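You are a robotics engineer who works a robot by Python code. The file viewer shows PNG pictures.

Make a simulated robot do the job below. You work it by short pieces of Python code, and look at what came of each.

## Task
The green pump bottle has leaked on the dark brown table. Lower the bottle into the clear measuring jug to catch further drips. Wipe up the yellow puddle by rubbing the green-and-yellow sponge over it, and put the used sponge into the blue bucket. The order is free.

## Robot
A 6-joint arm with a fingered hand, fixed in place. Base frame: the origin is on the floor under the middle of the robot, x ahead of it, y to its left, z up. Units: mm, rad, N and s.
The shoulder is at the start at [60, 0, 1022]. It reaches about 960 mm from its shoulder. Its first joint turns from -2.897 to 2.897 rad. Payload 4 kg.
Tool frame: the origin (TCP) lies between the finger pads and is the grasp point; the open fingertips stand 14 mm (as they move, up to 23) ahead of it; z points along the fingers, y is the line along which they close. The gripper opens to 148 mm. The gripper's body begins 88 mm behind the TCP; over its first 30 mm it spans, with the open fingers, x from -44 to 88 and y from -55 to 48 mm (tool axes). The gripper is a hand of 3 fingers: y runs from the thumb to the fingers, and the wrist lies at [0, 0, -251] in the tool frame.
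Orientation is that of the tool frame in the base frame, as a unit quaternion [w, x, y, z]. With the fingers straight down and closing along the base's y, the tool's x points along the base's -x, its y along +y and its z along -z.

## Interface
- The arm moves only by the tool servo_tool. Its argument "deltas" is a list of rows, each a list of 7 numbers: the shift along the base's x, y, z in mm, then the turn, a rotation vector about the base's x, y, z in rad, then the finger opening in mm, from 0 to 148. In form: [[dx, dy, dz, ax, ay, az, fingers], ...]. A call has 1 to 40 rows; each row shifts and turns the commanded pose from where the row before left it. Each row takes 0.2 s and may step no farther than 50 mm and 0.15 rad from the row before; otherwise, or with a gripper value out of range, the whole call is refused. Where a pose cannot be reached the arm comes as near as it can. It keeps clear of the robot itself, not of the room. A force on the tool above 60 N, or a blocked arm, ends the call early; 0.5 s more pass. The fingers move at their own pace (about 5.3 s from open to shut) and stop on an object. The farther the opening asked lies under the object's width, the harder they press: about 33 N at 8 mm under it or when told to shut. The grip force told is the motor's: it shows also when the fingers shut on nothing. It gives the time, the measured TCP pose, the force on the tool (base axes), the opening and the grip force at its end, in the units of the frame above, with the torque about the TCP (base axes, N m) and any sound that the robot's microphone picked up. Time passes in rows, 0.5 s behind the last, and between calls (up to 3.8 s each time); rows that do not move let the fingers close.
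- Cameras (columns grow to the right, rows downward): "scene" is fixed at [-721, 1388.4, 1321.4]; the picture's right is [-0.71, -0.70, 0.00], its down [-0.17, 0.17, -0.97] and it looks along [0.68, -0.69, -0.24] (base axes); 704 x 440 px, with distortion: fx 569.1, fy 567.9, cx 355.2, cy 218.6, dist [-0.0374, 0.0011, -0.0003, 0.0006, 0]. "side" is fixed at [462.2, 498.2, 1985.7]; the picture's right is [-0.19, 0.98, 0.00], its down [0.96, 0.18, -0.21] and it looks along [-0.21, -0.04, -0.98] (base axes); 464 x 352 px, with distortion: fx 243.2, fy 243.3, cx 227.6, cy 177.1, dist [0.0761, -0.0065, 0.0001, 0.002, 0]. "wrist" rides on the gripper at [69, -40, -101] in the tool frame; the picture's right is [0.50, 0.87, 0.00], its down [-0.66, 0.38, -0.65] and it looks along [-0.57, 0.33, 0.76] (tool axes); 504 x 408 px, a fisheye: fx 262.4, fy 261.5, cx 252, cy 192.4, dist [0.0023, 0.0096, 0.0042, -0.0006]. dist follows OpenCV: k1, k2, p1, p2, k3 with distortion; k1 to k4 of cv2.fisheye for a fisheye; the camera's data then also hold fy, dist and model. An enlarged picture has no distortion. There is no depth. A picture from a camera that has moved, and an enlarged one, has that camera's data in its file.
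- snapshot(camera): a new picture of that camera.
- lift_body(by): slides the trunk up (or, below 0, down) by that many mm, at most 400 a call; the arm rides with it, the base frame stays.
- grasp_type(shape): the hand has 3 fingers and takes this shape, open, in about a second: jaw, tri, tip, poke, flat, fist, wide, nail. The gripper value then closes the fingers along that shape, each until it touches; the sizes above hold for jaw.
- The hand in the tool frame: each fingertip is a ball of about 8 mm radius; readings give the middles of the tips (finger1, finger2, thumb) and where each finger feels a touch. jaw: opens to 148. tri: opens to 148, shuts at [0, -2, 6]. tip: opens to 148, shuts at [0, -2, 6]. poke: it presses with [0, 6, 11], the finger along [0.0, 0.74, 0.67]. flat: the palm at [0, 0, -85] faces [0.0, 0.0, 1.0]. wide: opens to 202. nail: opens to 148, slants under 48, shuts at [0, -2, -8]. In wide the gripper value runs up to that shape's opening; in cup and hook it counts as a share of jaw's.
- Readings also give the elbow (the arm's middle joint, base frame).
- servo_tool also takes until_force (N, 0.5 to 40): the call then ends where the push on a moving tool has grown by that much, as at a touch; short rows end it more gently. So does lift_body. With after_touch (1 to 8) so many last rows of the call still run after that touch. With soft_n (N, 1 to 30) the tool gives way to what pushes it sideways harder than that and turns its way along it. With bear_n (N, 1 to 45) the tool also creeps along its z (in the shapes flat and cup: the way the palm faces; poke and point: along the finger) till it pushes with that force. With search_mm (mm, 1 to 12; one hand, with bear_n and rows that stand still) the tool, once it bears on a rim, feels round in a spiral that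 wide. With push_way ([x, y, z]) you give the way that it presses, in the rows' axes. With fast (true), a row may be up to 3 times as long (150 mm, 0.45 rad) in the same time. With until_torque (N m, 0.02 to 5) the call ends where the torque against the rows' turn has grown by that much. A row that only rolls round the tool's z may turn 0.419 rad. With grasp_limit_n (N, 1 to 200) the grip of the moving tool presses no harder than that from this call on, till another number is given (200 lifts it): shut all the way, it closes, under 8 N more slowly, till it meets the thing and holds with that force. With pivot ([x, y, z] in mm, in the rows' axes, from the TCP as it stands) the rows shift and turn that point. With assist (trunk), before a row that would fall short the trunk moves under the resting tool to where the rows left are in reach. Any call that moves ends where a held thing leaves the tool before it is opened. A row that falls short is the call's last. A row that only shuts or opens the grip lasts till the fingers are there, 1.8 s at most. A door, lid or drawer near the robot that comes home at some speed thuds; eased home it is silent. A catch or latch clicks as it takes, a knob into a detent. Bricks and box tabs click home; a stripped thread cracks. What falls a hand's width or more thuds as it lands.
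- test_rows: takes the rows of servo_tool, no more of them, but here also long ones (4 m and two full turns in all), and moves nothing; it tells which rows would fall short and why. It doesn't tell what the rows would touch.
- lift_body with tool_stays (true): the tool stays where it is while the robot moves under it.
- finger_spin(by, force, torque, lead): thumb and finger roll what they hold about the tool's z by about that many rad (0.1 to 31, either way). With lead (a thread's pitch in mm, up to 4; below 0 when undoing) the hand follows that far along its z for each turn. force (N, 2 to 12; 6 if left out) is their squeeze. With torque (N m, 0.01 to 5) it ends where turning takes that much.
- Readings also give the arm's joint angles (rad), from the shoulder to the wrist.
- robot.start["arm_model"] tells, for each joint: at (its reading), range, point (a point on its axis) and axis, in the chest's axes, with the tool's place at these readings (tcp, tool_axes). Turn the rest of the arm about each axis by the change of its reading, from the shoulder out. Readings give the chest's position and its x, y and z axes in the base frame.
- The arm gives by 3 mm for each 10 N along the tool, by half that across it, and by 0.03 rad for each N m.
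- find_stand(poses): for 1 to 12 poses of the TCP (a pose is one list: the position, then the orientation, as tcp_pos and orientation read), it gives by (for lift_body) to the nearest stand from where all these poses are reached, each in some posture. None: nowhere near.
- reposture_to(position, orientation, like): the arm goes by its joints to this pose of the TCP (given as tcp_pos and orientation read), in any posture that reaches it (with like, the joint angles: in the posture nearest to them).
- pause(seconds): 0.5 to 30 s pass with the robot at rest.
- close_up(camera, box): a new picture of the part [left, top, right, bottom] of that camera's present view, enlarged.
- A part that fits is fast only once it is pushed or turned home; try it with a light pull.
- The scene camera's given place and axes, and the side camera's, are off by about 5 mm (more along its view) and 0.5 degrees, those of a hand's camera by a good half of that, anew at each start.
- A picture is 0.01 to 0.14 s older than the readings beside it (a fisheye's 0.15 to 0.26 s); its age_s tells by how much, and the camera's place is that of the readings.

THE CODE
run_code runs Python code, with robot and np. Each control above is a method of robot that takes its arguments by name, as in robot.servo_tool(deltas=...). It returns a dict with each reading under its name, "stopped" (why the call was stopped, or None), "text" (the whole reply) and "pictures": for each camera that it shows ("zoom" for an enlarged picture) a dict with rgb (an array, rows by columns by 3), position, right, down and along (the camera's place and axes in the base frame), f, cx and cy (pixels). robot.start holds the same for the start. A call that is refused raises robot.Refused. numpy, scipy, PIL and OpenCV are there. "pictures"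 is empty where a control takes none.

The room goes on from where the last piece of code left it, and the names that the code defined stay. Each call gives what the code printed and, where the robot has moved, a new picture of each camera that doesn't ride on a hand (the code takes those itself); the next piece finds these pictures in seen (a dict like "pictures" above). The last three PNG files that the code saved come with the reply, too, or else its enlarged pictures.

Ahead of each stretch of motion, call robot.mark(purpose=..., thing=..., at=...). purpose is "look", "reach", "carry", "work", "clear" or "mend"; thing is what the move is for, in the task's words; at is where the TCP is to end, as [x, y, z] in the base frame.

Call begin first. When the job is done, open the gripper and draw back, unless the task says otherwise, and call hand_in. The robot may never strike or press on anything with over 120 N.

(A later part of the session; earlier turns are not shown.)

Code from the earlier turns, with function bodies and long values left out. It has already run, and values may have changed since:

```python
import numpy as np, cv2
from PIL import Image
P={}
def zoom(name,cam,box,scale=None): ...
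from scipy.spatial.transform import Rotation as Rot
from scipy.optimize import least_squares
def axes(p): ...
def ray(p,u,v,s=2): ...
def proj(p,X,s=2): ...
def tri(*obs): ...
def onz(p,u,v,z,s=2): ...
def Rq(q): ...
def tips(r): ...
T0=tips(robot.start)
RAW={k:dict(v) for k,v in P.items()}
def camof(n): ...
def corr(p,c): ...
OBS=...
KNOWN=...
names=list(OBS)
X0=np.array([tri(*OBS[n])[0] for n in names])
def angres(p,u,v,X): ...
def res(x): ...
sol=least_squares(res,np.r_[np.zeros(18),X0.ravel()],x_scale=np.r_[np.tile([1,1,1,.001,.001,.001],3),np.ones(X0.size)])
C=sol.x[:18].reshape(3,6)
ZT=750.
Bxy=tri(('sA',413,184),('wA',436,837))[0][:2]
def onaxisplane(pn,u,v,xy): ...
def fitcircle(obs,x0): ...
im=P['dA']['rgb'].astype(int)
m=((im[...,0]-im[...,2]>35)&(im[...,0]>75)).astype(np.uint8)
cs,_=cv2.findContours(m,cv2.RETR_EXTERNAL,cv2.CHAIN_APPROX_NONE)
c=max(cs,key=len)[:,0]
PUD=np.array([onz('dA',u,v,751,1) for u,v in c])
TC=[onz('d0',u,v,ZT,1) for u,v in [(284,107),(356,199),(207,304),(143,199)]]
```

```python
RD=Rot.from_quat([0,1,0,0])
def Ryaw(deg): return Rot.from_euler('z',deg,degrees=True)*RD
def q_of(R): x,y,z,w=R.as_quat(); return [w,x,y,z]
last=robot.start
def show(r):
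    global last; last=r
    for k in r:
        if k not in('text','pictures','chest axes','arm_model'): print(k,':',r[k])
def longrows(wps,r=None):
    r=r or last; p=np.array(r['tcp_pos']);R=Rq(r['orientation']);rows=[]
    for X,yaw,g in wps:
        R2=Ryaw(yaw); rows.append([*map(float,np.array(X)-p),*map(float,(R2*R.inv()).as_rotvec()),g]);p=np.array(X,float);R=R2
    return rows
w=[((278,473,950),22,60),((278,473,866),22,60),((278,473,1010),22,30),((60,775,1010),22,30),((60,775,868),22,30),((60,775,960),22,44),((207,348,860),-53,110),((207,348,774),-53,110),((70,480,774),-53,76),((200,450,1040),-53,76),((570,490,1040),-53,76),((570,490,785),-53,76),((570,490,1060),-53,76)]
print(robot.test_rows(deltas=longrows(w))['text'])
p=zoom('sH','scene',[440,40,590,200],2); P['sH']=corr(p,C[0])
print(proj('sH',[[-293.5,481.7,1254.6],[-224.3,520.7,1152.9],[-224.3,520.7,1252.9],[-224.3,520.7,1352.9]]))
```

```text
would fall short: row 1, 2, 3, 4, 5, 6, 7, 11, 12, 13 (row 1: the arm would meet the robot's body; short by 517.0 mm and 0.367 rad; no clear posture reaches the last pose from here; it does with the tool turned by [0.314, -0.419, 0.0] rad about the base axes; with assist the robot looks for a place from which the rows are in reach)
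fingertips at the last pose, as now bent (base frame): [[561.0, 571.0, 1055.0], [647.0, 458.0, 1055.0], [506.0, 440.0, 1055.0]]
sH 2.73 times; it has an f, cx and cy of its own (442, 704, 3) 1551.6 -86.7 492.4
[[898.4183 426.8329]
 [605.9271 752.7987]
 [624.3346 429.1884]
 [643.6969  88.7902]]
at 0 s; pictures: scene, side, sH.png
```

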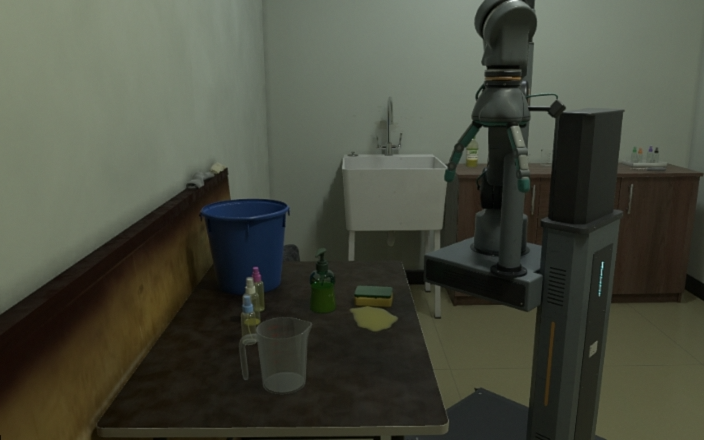

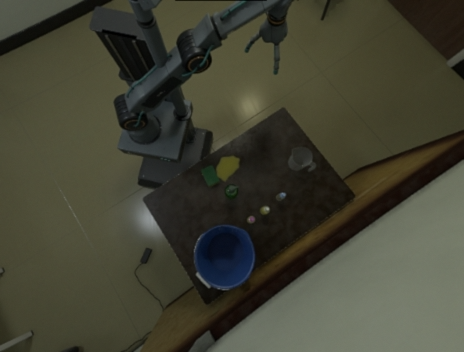

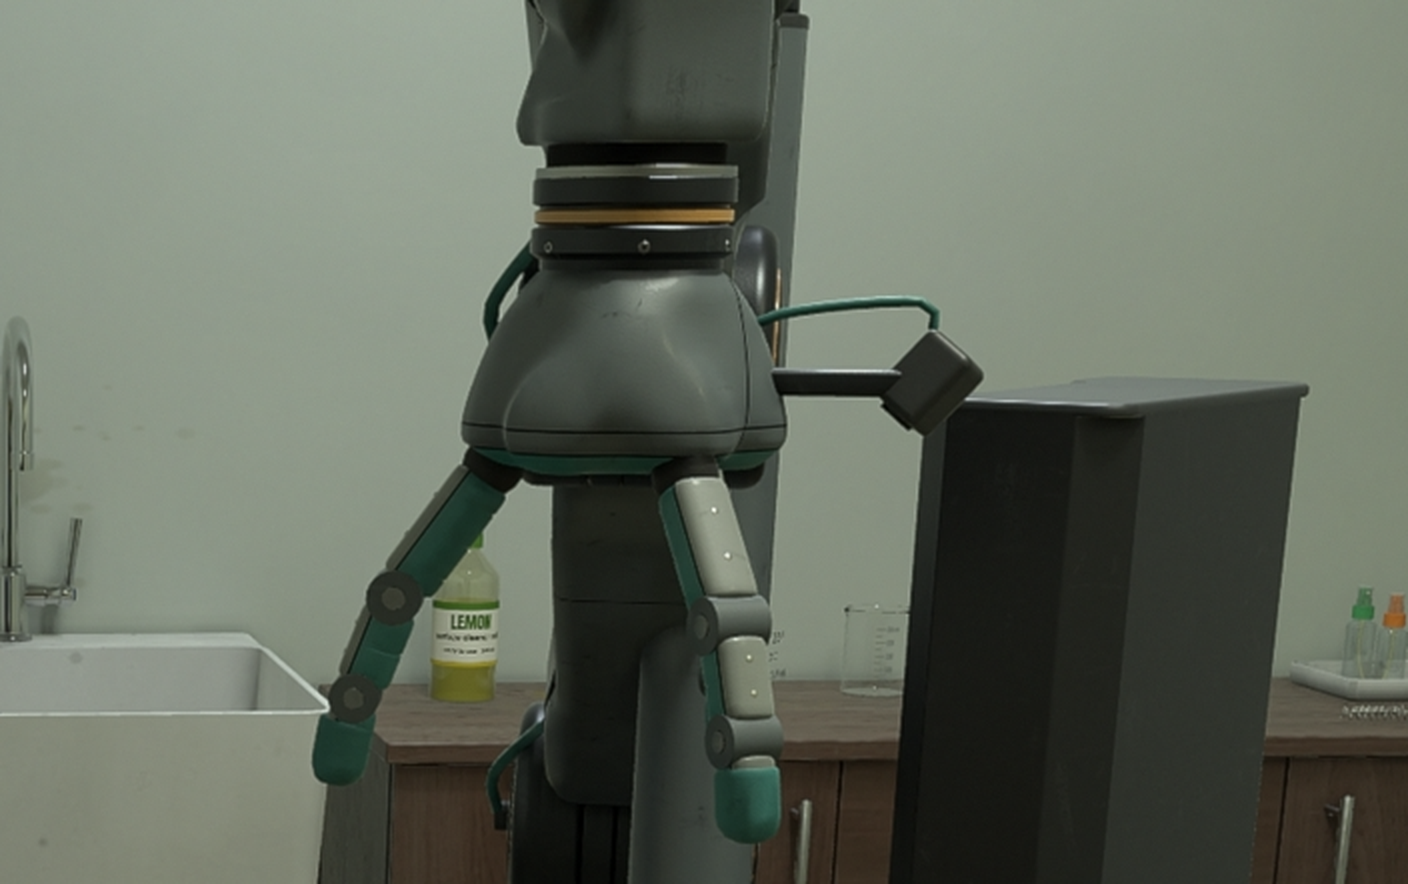

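```python
AM=robot.start['arm_model']
CH=np.array(robot.start['chest position']);CA=np.array(robot.start['chest axes']).T
def fk(q,dz=0):
    R=np.eye(3);t=np.zeros(3);pts=[]
    for i in range(7):
        p=np.array(AM['point'][i]);a=np.array(AM['axis'][i]); pts.append(R@p+t)
        if np.linalg.norm(a)<.5: continue
        Ri=Rot.from_rotvec(a/np.linalg.norm(a)*(q[i]-AM['at'][i])).as_matrix()
        t=t+R@(p-Ri@p);R=R@Ri
    W=lambda x:CH+CA@x+[0,0,dz]
    return W(R@np.array(AM['tcp'])+t),Rot.from_matrix(CA@R@np.array(AM['tool_axes']).T),[W(p) for p in pts]
def ik(X,R,q0,dz=0):
    idx=[0,1,3,4,5,6]
    def f(x):
        q=np.zeros(7);q[idx]=x;p,Rr,_=fk(q,dz);return np.r_[p-X,300*(Rr*R.inv()).as_rotvec(),0.05*(x-np.array(q0)[idx])]
    lo=np.array(AM['range'])[idx,0].copy();hi=np.array(AM['range'])[idx,1];lo[2]=0.22
    s=least_squares(f,np.clip(np.array(q0)[idx],lo+1e-3,hi-1e-3),bounds=(lo,hi));q=np.zeros(7);q[idx]=s.x
    return q,np.linalg.norm(s.fun[:6])
q0=np.array(robot.start['joint angles']);print(fk(q0)[0],fk(q0)[2][3])
q=q0
for X,yaw,g in w:
    q,e=ik(np.array(X),Ryaw(yaw),q);print(X,q.round(2),round(e,1),fk(q)[2][3].round(0))
print('pole',tri(('s0',509,268,1),('d0',183,110,1),('w0',78,125)), 'col top',tri(('s0',590,111,1),('d0',112,21,1)))
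for ww in ([((-100,545,1140),5,140)],[((-100,560,1120),5,140)],[((-100,520,1100),5,140)],[((-100,570,1120),5,140),((100,560,1050),10,100),((278,473,950),22,60)]):
    print(ww,robot.test_rows(deltas=longrows(ww))['text'])
p=zoom('dR','side',[70,0,300,190],2)
```

```text
[-222.6242  520.1467 1155.2592] [ -88.0548  273.3565 1264.3346]
(278, 473, 950) [-1.14  0.55  0.    1.59 -0.32  1.18 -1.14] 0.0 [ 160.  216. 1337.]
(278, 473, 866) [-1.14  0.66  0.    1.68 -0.25  0.93 -1.06] 0.0 [ 174.  247. 1308.]
(278, 473, 1010) [-1.14  0.49  0.    1.48 -0.39  1.38 -1.21] 0.0 [ 152.  199. 1349.]
(60, 775, 1010) [-1.57  1.16  0.    0.22 -0.63  1.94 -1.01] 79.5 [  60.  375. 1143.]
(60, 775, 868) [-1.57  1.35  0.    0.22 -0.54  1.75 -0.92] 55.8 [  60.  391. 1073.]
(60, 775, 960) [-1.57  1.23  0.    0.22 -0.6   1.88 -0.98] 68.9 [  60.  382. 1119.]
(207, 348, 860) [-1.17  0.42  0.    2.22 -0.15  0.59  0.38] 0.0 [ 135.  179. 1365.]
(207, 348, 774) [-1.17  0.63  0.    2.25 -0.08  0.3   0.45] 0.0 [ 162.  241. 1317.]
(70, 480, 774) [-1.55  0.76  0.    1.88 -0.15  0.58  0.76] 0.0 [  66.  298. 1280.]
(200, 450, 1040) [-1.27  0.35  0.    1.62 -0.39  1.38  0.23] 0.0 [ 110.  162. 1378.]
(570, 490, 1040) [-0.76  1.1   0.    0.22 -0.76  2.17 -0.64] 37.7 [ 325.  254. 1166.]
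(570, 490, 785) [-0.76  1.41  0.    0.33 -0.51  1.69 -0.39] 0.0 [ 344.  273. 1049.]
(570, 490, 1060) [-0.76  1.08  0.    0.22 -0.77  2.19 -0.65] 43.6 [ 322.  252. 1175.]
pole (array([-71.1, 167. , 863.1]), [4.0, 3.7, 2.4]) col top (array([-158.3,  -28.1, 1244.1]), [7.4, 7.4])
[((-100, 545, 1140), 5, 140)] would fall short: row 1 (row 1: the arm would meet the robot's body; short by 58.0 mm and 0.052 rad; another posture of the arm reaches the last pose; with assist the robot looks for a place from which the rows are in reach)
fingertips at the last pose, as now bent (base frame): [[-173.0, 579.0, 1135.0], [-32.0, 592.0, 1135.0], [-91.0, 463.0, 1135.0]]
[((-100, 560, 1120), 5, 140)] every row is in reach
fingertips at the last pose, as now bent (base frame): [[-173.0, 594.0, 1115.0], [-32.0, 607.0, 1115.0], [-91.0, 478.0, 1115.0]]
[((-100, 520, 1100), 5, 140)] would fall short: row 1 (row 1: the arm would meet the robot's body; short by 106.0 mm and 0.07 rad; no clear posture reaches the last pose from here; it does with the tool turned by [-0.017, 0.262, 0.0] rad about the base axes; with assist the robot looks for a place from which the rows are in reach)
fingertips at the last pose, as now bent (base frame): [[-173.0, 554.0, 1095.0], [-32.0, 567.0, 1095.0], [-91.0, 438.0, 1095.0]]
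[((-100, 570, 1120), 5, 140), ((100, 560, 1050), 10, 100), ((278, 473, 950), 22, 60)] every row is in reach
fingertips at the last pose, as now bent (base frame): [[198.0, 484.0, 945.0], [330.0, 537.0, 945.0], [310.0, 397.0, 945.0]]
dR 1.93 times; it has an f, cx and cy of its own (354, 464, 3) 470.0 311.0 329.5
at 0 s; pictures: scene, side, dR.png
```

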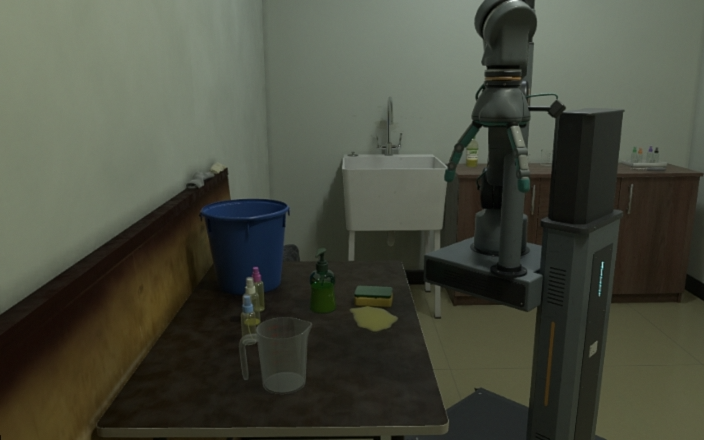

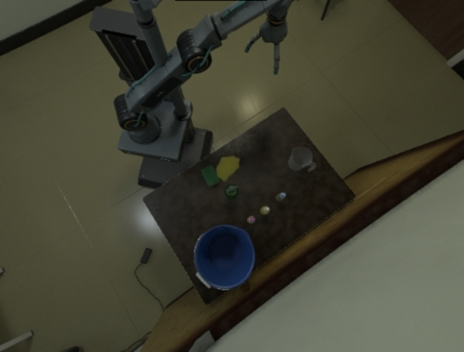

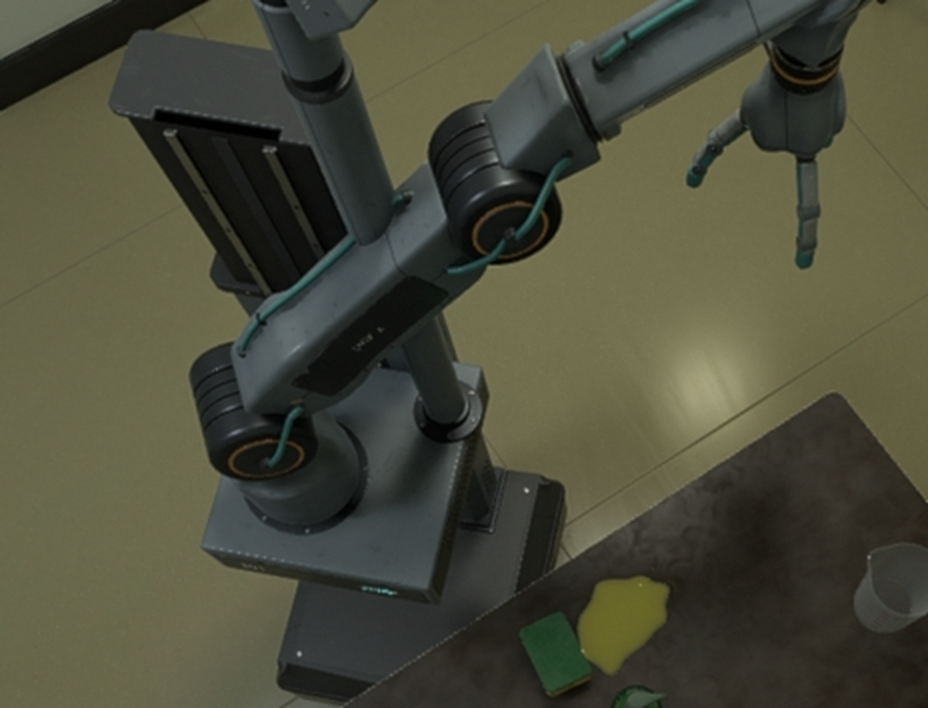

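```python
from scipy.interpolate import BSpline
from scipy.spatial.transform import Slerp
def Rt(yaw,tilt=0,tdir=None):
    tdir=90+yaw if tdir is None else tdir; a=np.radians(tdir)
    return Rot.from_rotvec(np.radians(tilt)*np.array([np.sin(a),-np.cos(a),0]))*Ryaw(yaw)
print(Rt(0,20).apply([0,0,1]))
def lrows(wps,r=None):
    r=r or last; p=np.array(r['tcp_pos']);R=Rq(r['orientation']);rows=[]
    for X,R2,g in wps:
        rows.append([*map(float,np.array(X)-p),*map(float,(R2*R.inv()).as_rotvec()),float(g)]);p=np.array(X,float);R=R2
    return rows
def flow(ctrl,g,vmax=42,wmax=0.12,ramp=4,r=None,nmin=1):
    """smooth B-spline through control poses (X,R), from the present pose; eased at both ends"""
    r=r or last; R0=Rq(r['orientation'])
    Q=np.array([np.r_[r['tcp_pos'],0,0,0]]+[np.r_[X,(R*R0.inv()).as_rotvec()] for X,R in ctrl])
    n=len(Q);k=min(2,n-1);kn=np.r_[np.zeros(k),np.linspace(0,1,n-k+1),np.ones(k)]
    D=BSpline(kn,Q,k)(np.linspace(0,1,800));d=np.diff(D,axis=0)
    s=np.r_[0,np.cumsum(np.maximum(np.linalg.norm(d[:,:3],axis=1)/vmax,np.linalg.norm(d[:,3:],axis=1)/wmax)+1e-9)]
    N=nmin
    while True:
        i=np.arange(N)+.5;v=np.sin(np.pi/2*np.minimum(1,np.minimum(i,N-i)/ramp))
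        if v.sum()>=s[-1]:break
        N+=1
    ss=np.cumsum(v)/v.sum()*s[-1]
    Pn=np.array([np.interp(ss,s,D[:,j]) for j in range(6)]).T
    return [(p[:3],Rot.from_rotvec(p[3:])*R0,g(p[:3],(j+1)/N) if callable(g) else g) for j,p in enumerate(Pn)]
B=np.array([278.,472.9]);J=np.array([59.6,775.5])
for th in (17,18,19,20,22):
    Rb=Rt(22,th);Rj=Rt(0,th);Rj2=Rt(0,th+5)
    ww=[((-100,575,1115),Rt(5,3),140),((100,560,1050),Rt(12,10),100),((278,473,950),Rb,60),(np.r_[B,861]-6*Rb.apply([0,0,1]),Rb,60),((278,473,980),Rb,30),(np.r_[J-[0,10],995]-6*Rj2.apply([0,0,1]),Rj2,30),(np.r_[J,864]-6*Rj.apply([0,0,1]),Rj,30),(np.r_[J,925]-6*Rj.apply([0,0,1]),Rj,30),(np.r_[J,995]-6*Rj.apply([0,0,1]),Rj,30)]
    print(th,robot.test_rows(deltas=lrows(ww))['text'].split('\n')[0])
P['dR']=corr(P['dR'],C[1])
print('platform',[onz('dR',u,v,860).round(0) for u,v in [(203,546),(432,586),(487,368)]])
Rj=Rt(0,20)
print(robot.find_stand(poses=[[*map(float,np.r_[J,z]-6*Rj.apply([0,0,1])),*q_of(Rj)] for z in (864,995)])['text'])
```

```text
[ 0.      0.342  -0.9397]
17 would fall short: row 8, 9 (row 8: the arm is stretched; short by 28.0 mm and 0.0 rad; no clear posture reaches the last pose from here; it does with the tool turned by [0.367, 0.349, 0.105] rad about the base axes; with assist the robot looks for a place from which the rows are in reach)
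18 would fall short: row 8, 9 (row 8: the arm is stretched; short by 11.0 mm and 0.0 rad; the last pose is in reach with the trunk moved by 100.0 mm; with assist the robot looks for a place from which the rows are in reach)
19 would fall short: row 9 (row 9: the arm is stretched; short by 58.0 mm and 0.0 rad; the last pose is in reach with the trunk moved by 100.0 mm; with assist the robot looks for a place from which the rows are in reach)
20 would fall short: row 9 (row 9: the arm is stretched; short by 36.0 mm and 0.0 rad; the last pose is in reach with the trunk moved by 50.0 mm; with assist the robot looks for a place from which the rows are in reach)
22 would fall short: row 9 (row 9: the arm is stretched; short by 9.0 mm and 0.0 rad; the last pose is in reach with the trunk moved by 50.0 mm; with assist the robot looks for a place from which the rows are in reach)
platform [array([ 174., -101.,  860.]), array([173., 195., 860.]), array([-131.,  198.,  860.])]
by: None
at 0 s; pictures: scene, side
```

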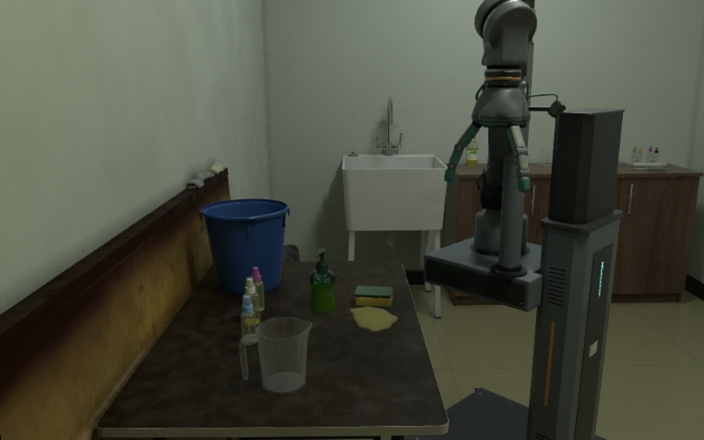

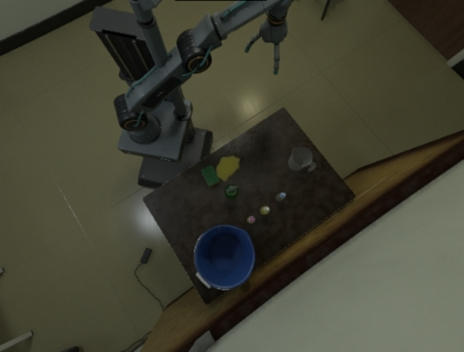

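```python
Rb=Rt(22,20); zb=Rb.apply([0,0,1])
pre=np.r_[B,942]-6*zb
wp=flow([((-90,595,1105),Rt(5,4)),((130,570,1060),Rt(14,13)),((pre[0],pre[1],1020),Rb),(pre,Rb)],lambda X,f:max(60,148-100*f),vmax=44)
rows=lrows(wp);print(len(rows),np.round([np.linalg.norm(r[:3]) for r in rows]))
t=robot.test_rows(deltas=rows)['text'];print(t)
if t.startswith('every row'):
    robot.mark(purpose='reach',thing='green pump bottle',at=[float(v) for v in np.r_[B,864.5]-6*zb])
    show(robot.servo_tool(deltas=rows))
    def cz(name,cam,box,marks=None):
        z=robot.close_up(camera=cam,box=[int(b) for b in box]) if box is not None else robot.snapshot(camera=cam)
        p=z['pictures']['zoom' if box is not None else cam];RAW[name]=p;P[name]=corr(p,C[camof(name)])
        im=cv2.resize(p['rgb'],None,fx=2,fy=2,interpolation=cv2.INTER_LANCZOS4)
        im=(255*(im/255.)**0.75).astype(np.uint8)
        if marks is not None:
            for u,v in proj(name,marks):
                if abs(u)<1e4 and abs(v)<1e4: cv2.circle(im,(int(round(u)),int(round(v))),2,(255,0,0),-1)
        Image.fromarray(im).save(name+'.png')
    def circ(xy,z,r,n=16): th=np.arange(n)*2*np.pi/n; return np.c_[xy[0]+r*np.cos(th),xy[1]+r*np.sin(th),np.full(n,z)]
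    mk=np.r_[tips(last),circ(B,869,15.1),circ(B,751,33.6)]
    print(tips(last))
    cz('s1','scene',[270,200,380,290],mk);cz('d1','side',[200,160,264,210],mk);cz('w1','wrist',[170,80,340,280],mk)
```

```text
17 [ 8. 24. 36. 42. 43. 43. 43. 43. 43. 43. 43. 43. 43. 42. 35. 24.  8.]
every row is in reach
fingertips at the last pose, as now bent (base frame): [[199.0, 481.0, 957.0], [331.0, 535.0, 957.0], [308.0, 401.0, 915.0]]
stopped : None
clock : 5.0
tcp_pos : [279.6, 471.6, 947.0]
orientation : [-0.033, -0.188, 0.967, 0.169]
force : [0.6, 0.8, -0.3]
torque : [0.04, 0.0, 0.0]
gripper_width : 59.3
finger_force : 0.0
shape : jaw
fingertips : [[33.0, 19.4, 6.7], [-32.6, 19.6, 6.1], [0.2, -38.0, 5.4]]
joint angles : [-0.998, 0.449, 0.0, 1.834, 0.232, 0.819, -1.492]
elbow : [170.9, 169.6, 1358.7]
joints allow a turn about the tool's z of : [4.363, -1.396]
trunk travel left (down, up) : [-453.0, 137.0]
chest position : [0.5, 1.3, 1021.7]
[[241.3144 478.2617 947.2874]
 [302.1407 502.8288 947.9015]
 [292.1184 440.0793 929.0297]]
at 5 s; pictures: scene, side, s1.png, d1.png, w1.png
```

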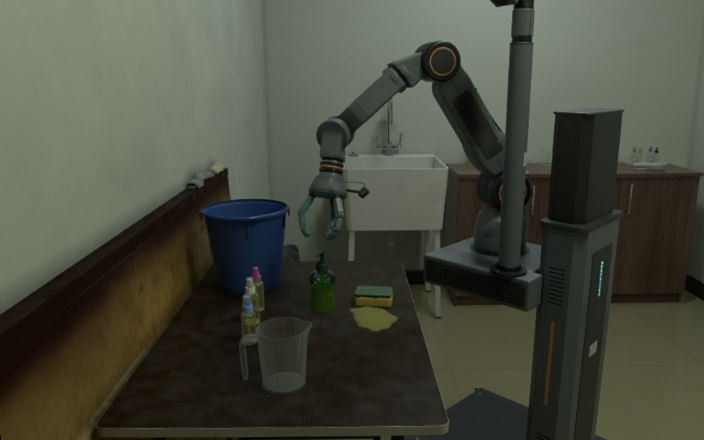

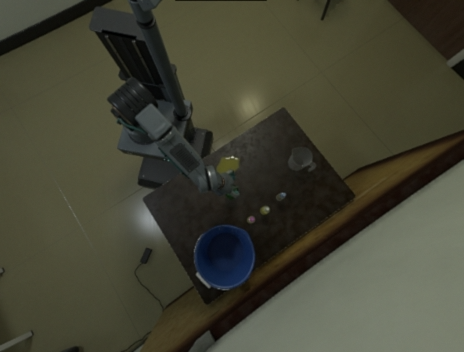

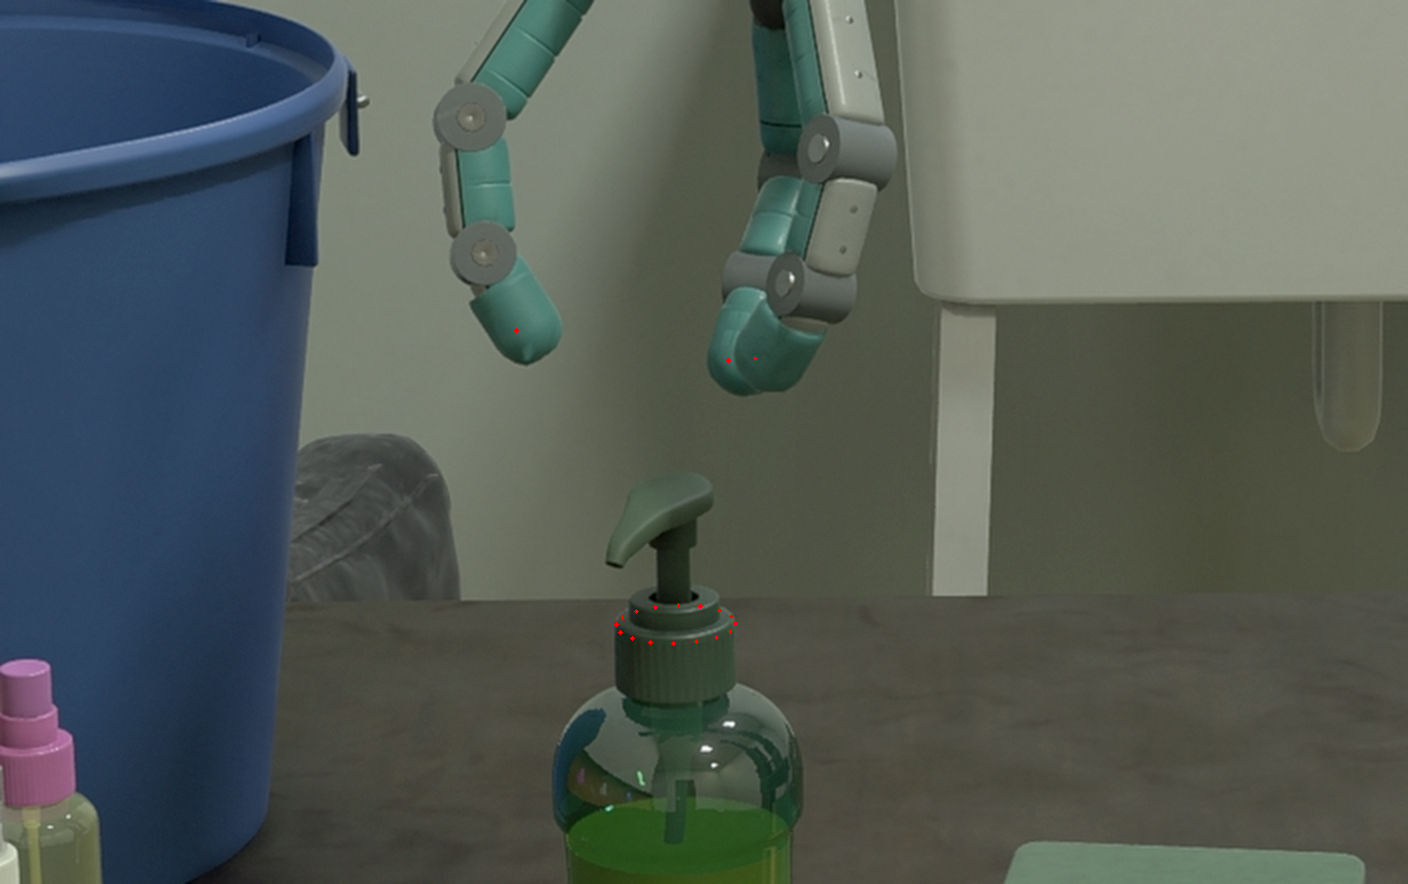

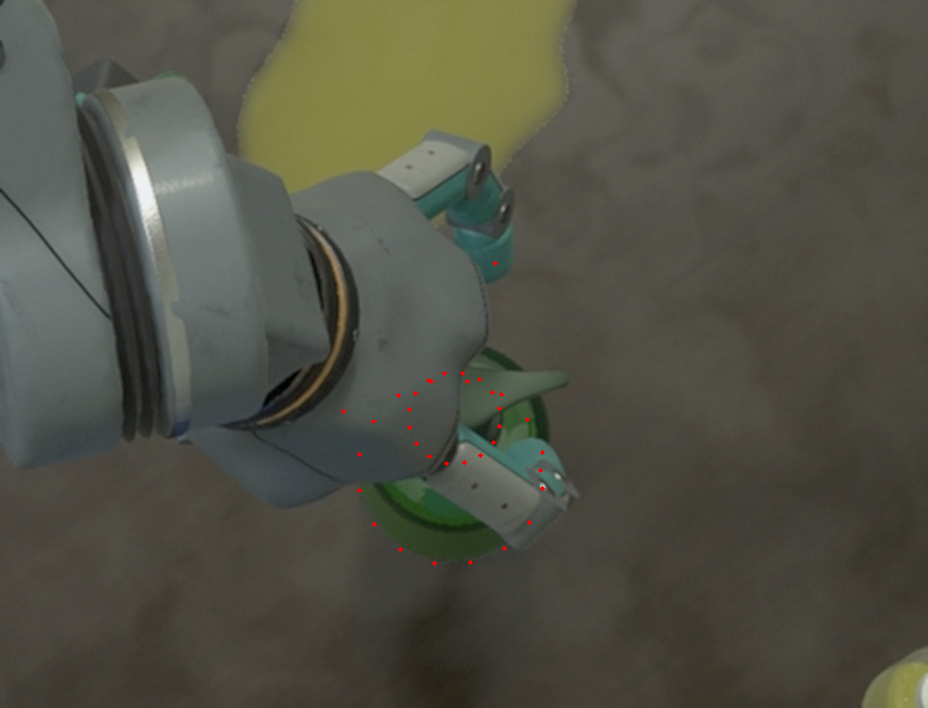

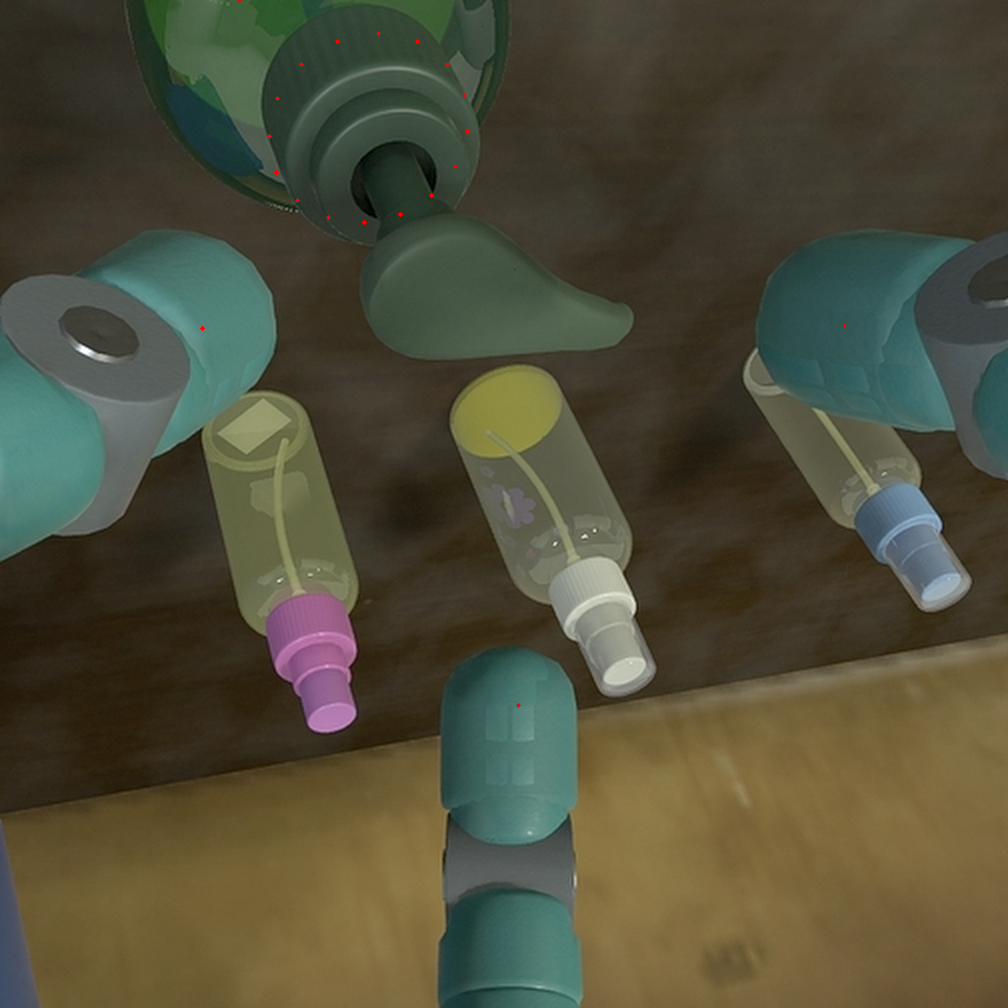

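```python
def ntips(r):
    rr=r['gripper_width']/2+8
    return np.array(r['tcp_pos'])+Rq(r['orientation']).apply(np.array([[.866*rr,.5*rr,6],[-.866*rr,.5*rr,6],[0,-rr,6]]))
T1=ntips(last)
OBS['ring']=[('sA',413,184),('wA',436,837),('w1',392,178)]
OBS['nozzle'].append(('w1',633,316))
OBS['blue'].append(('w1',941,586));OBS['white'].append(('w1',625,670));OBS['pink'].append(('w1',332,717));OBS['yel'].append(('w1',506,413))
KNOWN+= [(T1[1],('s1',527,331)),(T1[2],('s1',741,362)),(T1[1],('w1',509,709)),(T1[0],('w1',832,320)),(T1[2],('w1',200,320)),(T1[0],('d1',488,258))]
def BA():
    global C,names,PT
    names=list(OBS);X0=np.array([tri(*OBS[n])[0] for n in names])
    sol=least_squares(res,np.r_[C.ravel(),X0.ravel()],x_scale=np.r_[np.tile([1,1,1,.001,.001,.001],3),np.ones(X0.size)],loss='soft_l1')
    C=sol.x[:18].reshape(3,6);print(C,np.sqrt((sol.fun**2).mean()),np.abs(sol.fun).max())
    PT=dict(zip(names,sol.x[18:].reshape(-1,3)))
    for n in PT: print(n,PT[n].round(1))
    print('known',sol.fun[-22-2*len(KNOWN):-22].round(1))
    for k in RAW:
        if k[0] in 'sdw': P[k]=corr(RAW[k],C[camof(k)])
BA()
Bxy=PT['ring'][:2]
for nm,a,b in [('collar top',(360,207),(467,207)),('collar bot',(361,265),(468,265)),('base',(304,598),(538,598))]:
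    print(nm,onaxisplane('sA',*a,Bxy),onaxisplane('sA',*b,Bxy))
mk=np.r_[T1,circ(Bxy,PT['ring'][2]-6.7,15.1),circ(Bxy,751,33.6),circ(PT['jb'],866.4,46.7),[PT[k] for k in('p1','p2','p3','spout')]]
cz('w1f','wrist',None,mk)
```

```text
[[ 7.2679  3.1266  6.2206 -0.0034  0.0004  0.0061]
 [-2.7711 -0.3218  0.3084  0.0024 -0.0024 -0.001 ]
 [-2.6781  1.0613 -1.629  -0.0011  0.0015 -0.0029]] 0.6782022368383642 3.236869436168494
p1 [224.9 433.1 751. ]
p2 [101.4 391.1 751.1]
p3 [ 90.3 487.5 751.3]
drop [ 67.3 460.1 751.4]
nozzle [264.1 509.  897.7]
spout [ 33.5 727.3 866.2]
jb [ 59.6 777.8 752.7]
blue [255.  719.  857.6]
blueb [254.2 719.5 751.4]
white [335.  654.2 861. ]
pink [393.1 594.5 860.7]
yel [335.4 653.8 753.6]
sp1 [232.3 410.  782.3]
sp2 [156.4 352.7 782.5]
sp3 [195.6 302.2 781. ]
sp4 [270.9 359.2 781.3]
bk1 [497.2 394.7 958.1]
bk2 [627.3 605.7 959.8]
ring [278.7 475.9 876.7]
known [ 0.2 -0.2  1.2  0.6  0.1 -0.2 -1.  -0.7 -1.1 -0.3 -0.7  0.8  0.1  0.3
  0.1 -0.2 -1.2  0.2  0.3 -0.9  0.6  0.6  0.2  0.3 -0.4  0.7]
collar top (np.float64(-15.2), np.float64(870.3)) (np.float64(15.0), np.float64(869.5))
collar bot (np.float64(-15.3), np.float64(853.1)) (np.float64(15.0), np.float64(852.2))
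base (np.float64(-33.9), np.float64(752.6)) (np.float64(33.4), np.float64(750.4))
at 5 s; pictures: w1f.png
```

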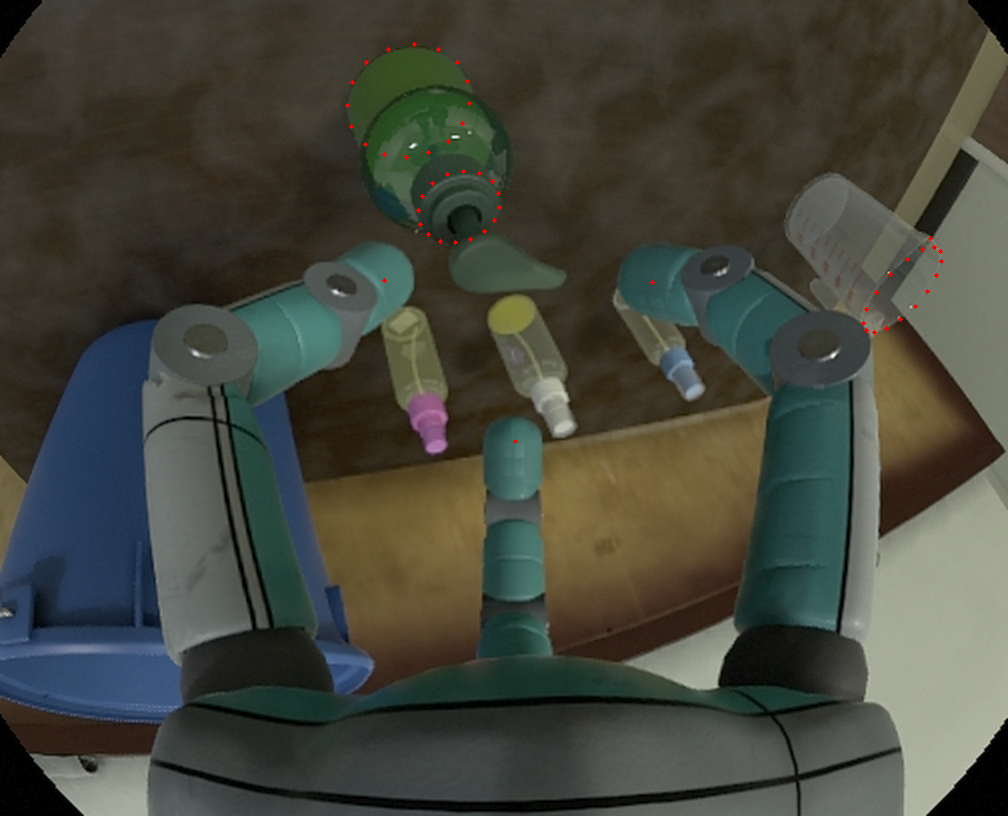

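```python
B=PT['ring'][:2].copy();J=PT['jb'][:2].copy()
TH=21
def tcp_for(xy,z,yaw,th=TH):
    R=Rt(yaw,th);a=np.radians(90+yaw)
    return np.r_[np.array(xy)-0.8*np.array([np.cos(a),np.sin(a)]),z]-6*R.apply([0,0,1]),R
Xg,Rb=tcp_for(B,865.9,22)
for yaw in(-20,-24,-27):
    ww=[(Xg,Rb,46),(Xg+[0,0,120],Rb,30),(*tcp_for(J-[2,8],1000,yaw+15,TH+5),30),(*tcp_for(J-[1,3],930,yaw+7,TH+2),30),(*tcp_for(J,890,yaw),30),(*tcp_for(J,868,yaw),30)]
    print(yaw,robot.test_rows(deltas=lrows(ww))['text'].split('\n')[0])
wp=flow([(Xg+[0,0,45],Rb),(Xg,Rb)],lambda X,f:60-14*f,vmax=18,ramp=3)
robot.mark(purpose='reach',thing='green pump bottle',at=[float(v) for v in Xg])
show(robot.servo_tool(deltas=lrows(wp)));print(Xg,ntips(last))
mk=np.r_[ntips(last),circ(B,870,15.1)]
cz('s2','scene',[280,225,370,300],mk);cz('w2','wrist',[170,80,340,260],mk)
```

```text
-20 every row is in reach
-24 every row is in reach
-27 every row is in reach
stopped : None
clock : 6.9
tcp_pos : [280.1, 472.0, 873.9]
orientation : [-0.035, -0.188, 0.965, 0.178]
force : [-0.5, 0.2, 0.5]
torque : [-0.01, -0.02, 0.0]
gripper_width : 44.9
finger_force : 0.0
shape : jaw
fingertips : [[26.9, 15.0, 6.3], [-27.1, 14.9, 5.8], [0.1, -30.9, 7.0]]
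joint angles : [-0.99, 0.567, 0.0, 1.915, 0.463, 0.616, -1.644]
elbow : [193.6, 203.1, 1331.9]
joints allow a turn about the tool's z of : [4.538, -1.222]
trunk travel left (down, up) : [-453.0, 137.0]
chest position : [0.5, 1.3, 1021.7]
[279.7915 473.1683 871.5015] [[249.5153 477.2645 873.7451]
 [298.3955 497.068  873.7123]
 [289.9674 447.6175 857.4279]]
at 7 s; pictures: scene, side, s2.png, w2.png
```

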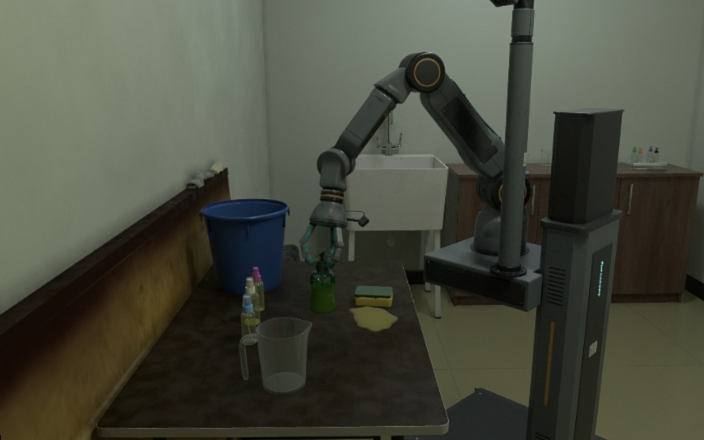

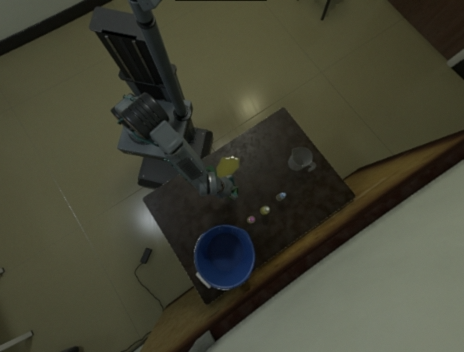

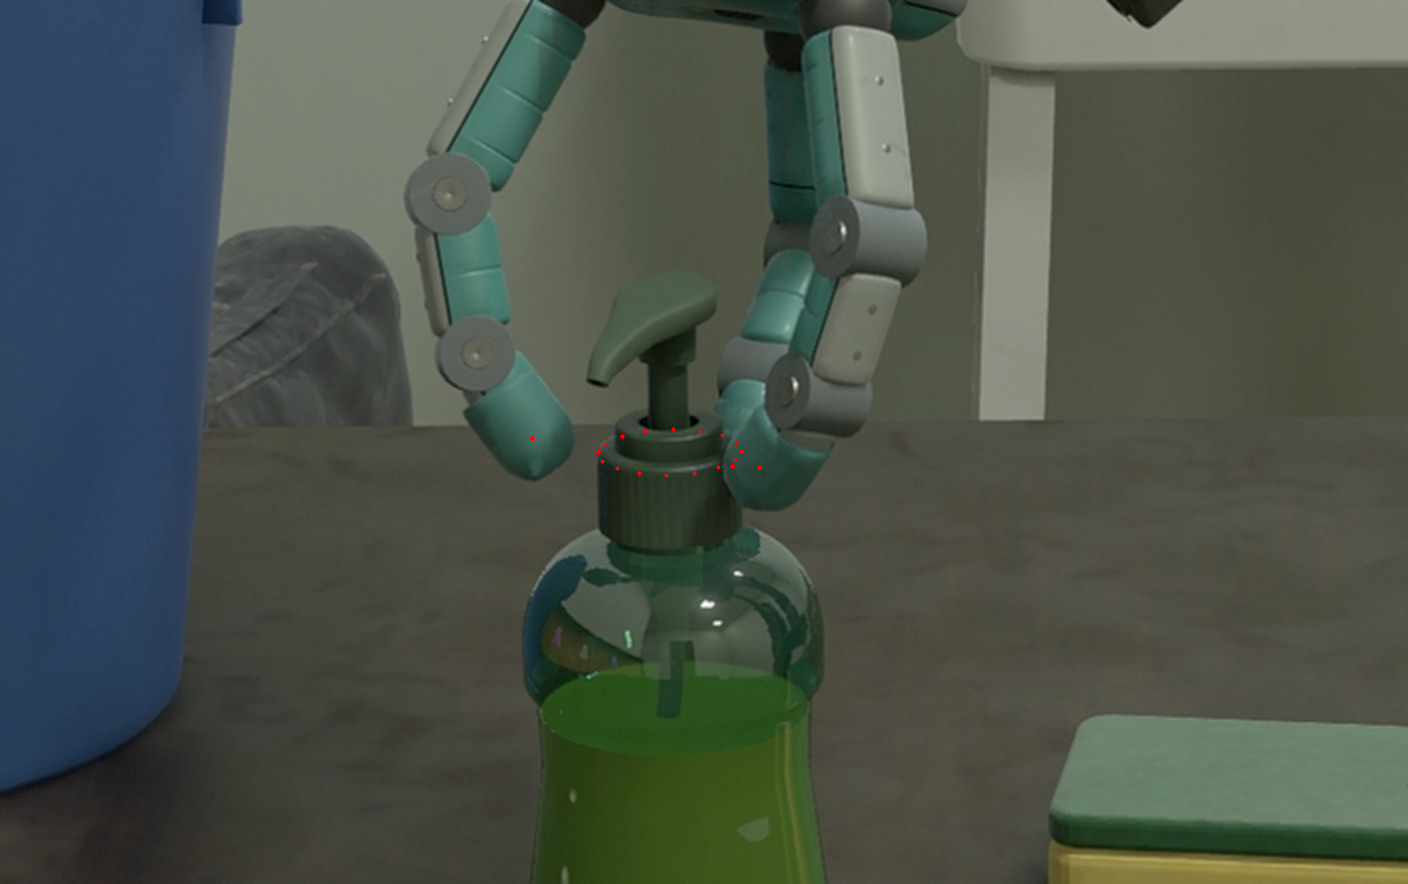

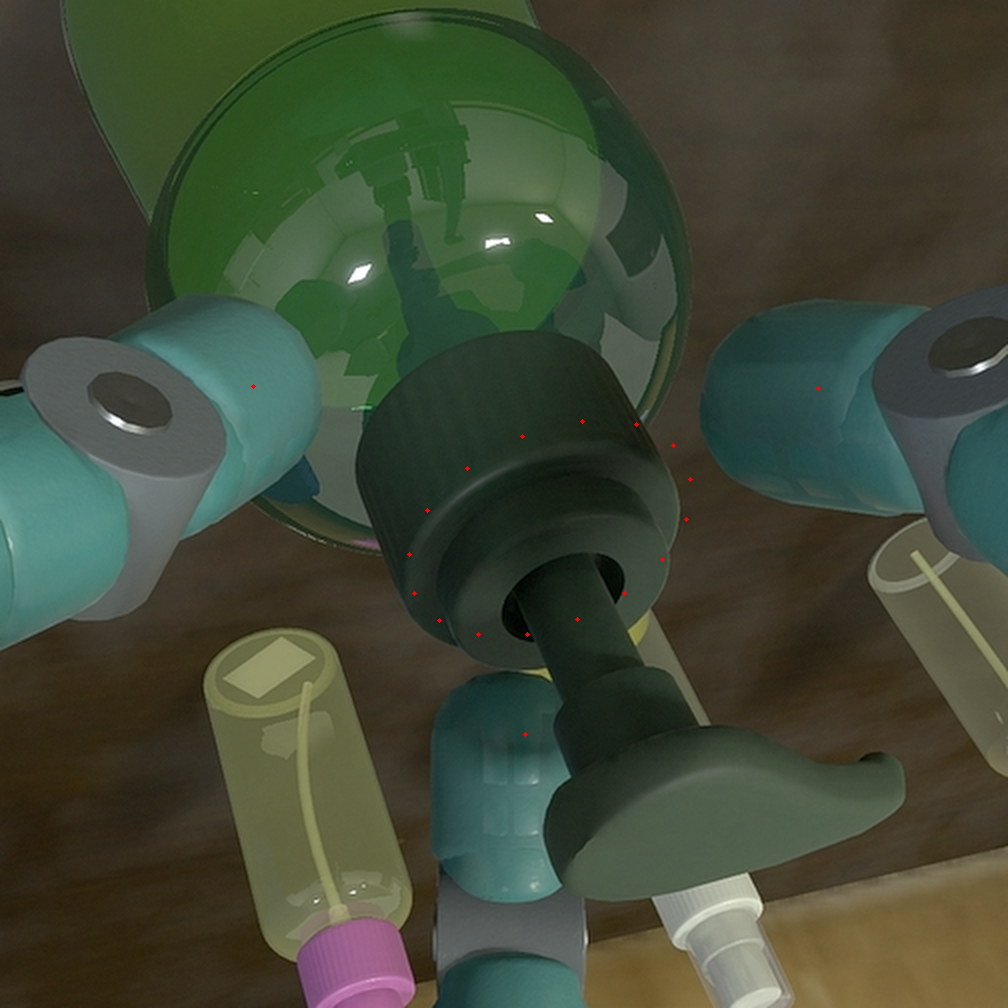

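```python
s=robot.snapshot(camera='wrist');print({k:v for k,v in s.items() if k not in('pictures',)})
print(RAW['w2']['position'],np.array(last['tcp_pos'])+Rq(last['orientation']).apply([69,-40,-101]))
print(tri(('w2',560,590),('s2',669,422)),onz('w2',560,590,876.7))
print(tri(('w2',560,590),('w1',392,178)))
print('pink base',tri(('w2',270,670),('w1',256,425)),'nozzle',onz('w2',890,765,897.7))
```

```text
{'stopped': None, 'text': 'taken', 'taken': ''}
[245.9 377.2 954.6] [243.761  378.07   954.0164]
(array([279.9, 475.1, 876.4]), [0.4, 0.4]) [280.1588 475.285  876.7   ]
(array([280.1, 477.6, 875. ]), [0.7, 0.7])
pink base (array([390.7, 590.3, 754.4]), [1.0, 1.0]) nozzle [265.4349 503.4806 897.7   ]
at 7 s; pictures: none, as the robot has not moved
```

```python
robot.mark(purpose='reach',thing='green pump bottle',at=[281,473,871])
show(robot.servo_tool(deltas=[[0.9,1.0,-3,0,0,0,40],[0,0,0,0,0,0,20],[0,0,0,0,0,0,20],[0,0,0,0,0,0,20]]));print(tips(last))
B=np.array([279.8,475.7])
mk=np.r_[tips(last),circ(B,870,15.1),circ(B,751.5,33.6)]
cz('s3','scene',[270,225,380,320],mk);cz('w3','wrist',[170,80,340,260],mk)
```

```text
stopped : None
clock : 8.4
tcp_pos : [280.2, 473.8, 870.2]
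orientation : [-0.035, -0.188, 0.965, 0.177]
force : [-0.3, -1.0, 0.3]
mean force : [0.02, -0.18, 0.03]
torque : [-0.05, -0.01, 0.01]
gripper_width : 29.0
finger_force : 33.2
shape : jaw
fingertips : [[19.2, 8.1, 4.2], [-19.1, 9.9, 5.7], [-0.3, -16.1, 3.3]]
touch : [[14.0, 7.5, 4.5], [-13.6, 9.2, 4.5], [-1.3, -11.7, 4.9]]
joint angles : [-0.991, 0.576, 0.0, 1.913, 0.468, 0.607, -1.646]
elbow : [191.1, 205.0, 1329.0]
joints allow a turn about the tool's z of : [4.538, -1.222]
trunk travel left (down, up) : [-453.0, 137.0]
chest position : [0.6, 1.4, 1021.7]
[[259.0006 474.9889 869.169 ]
 [293.6643 491.4257 868.3677]
 [285.6823 461.0463 861.3979]]
at 8 s; pictures: scene, side, s3.png, w3.png
```

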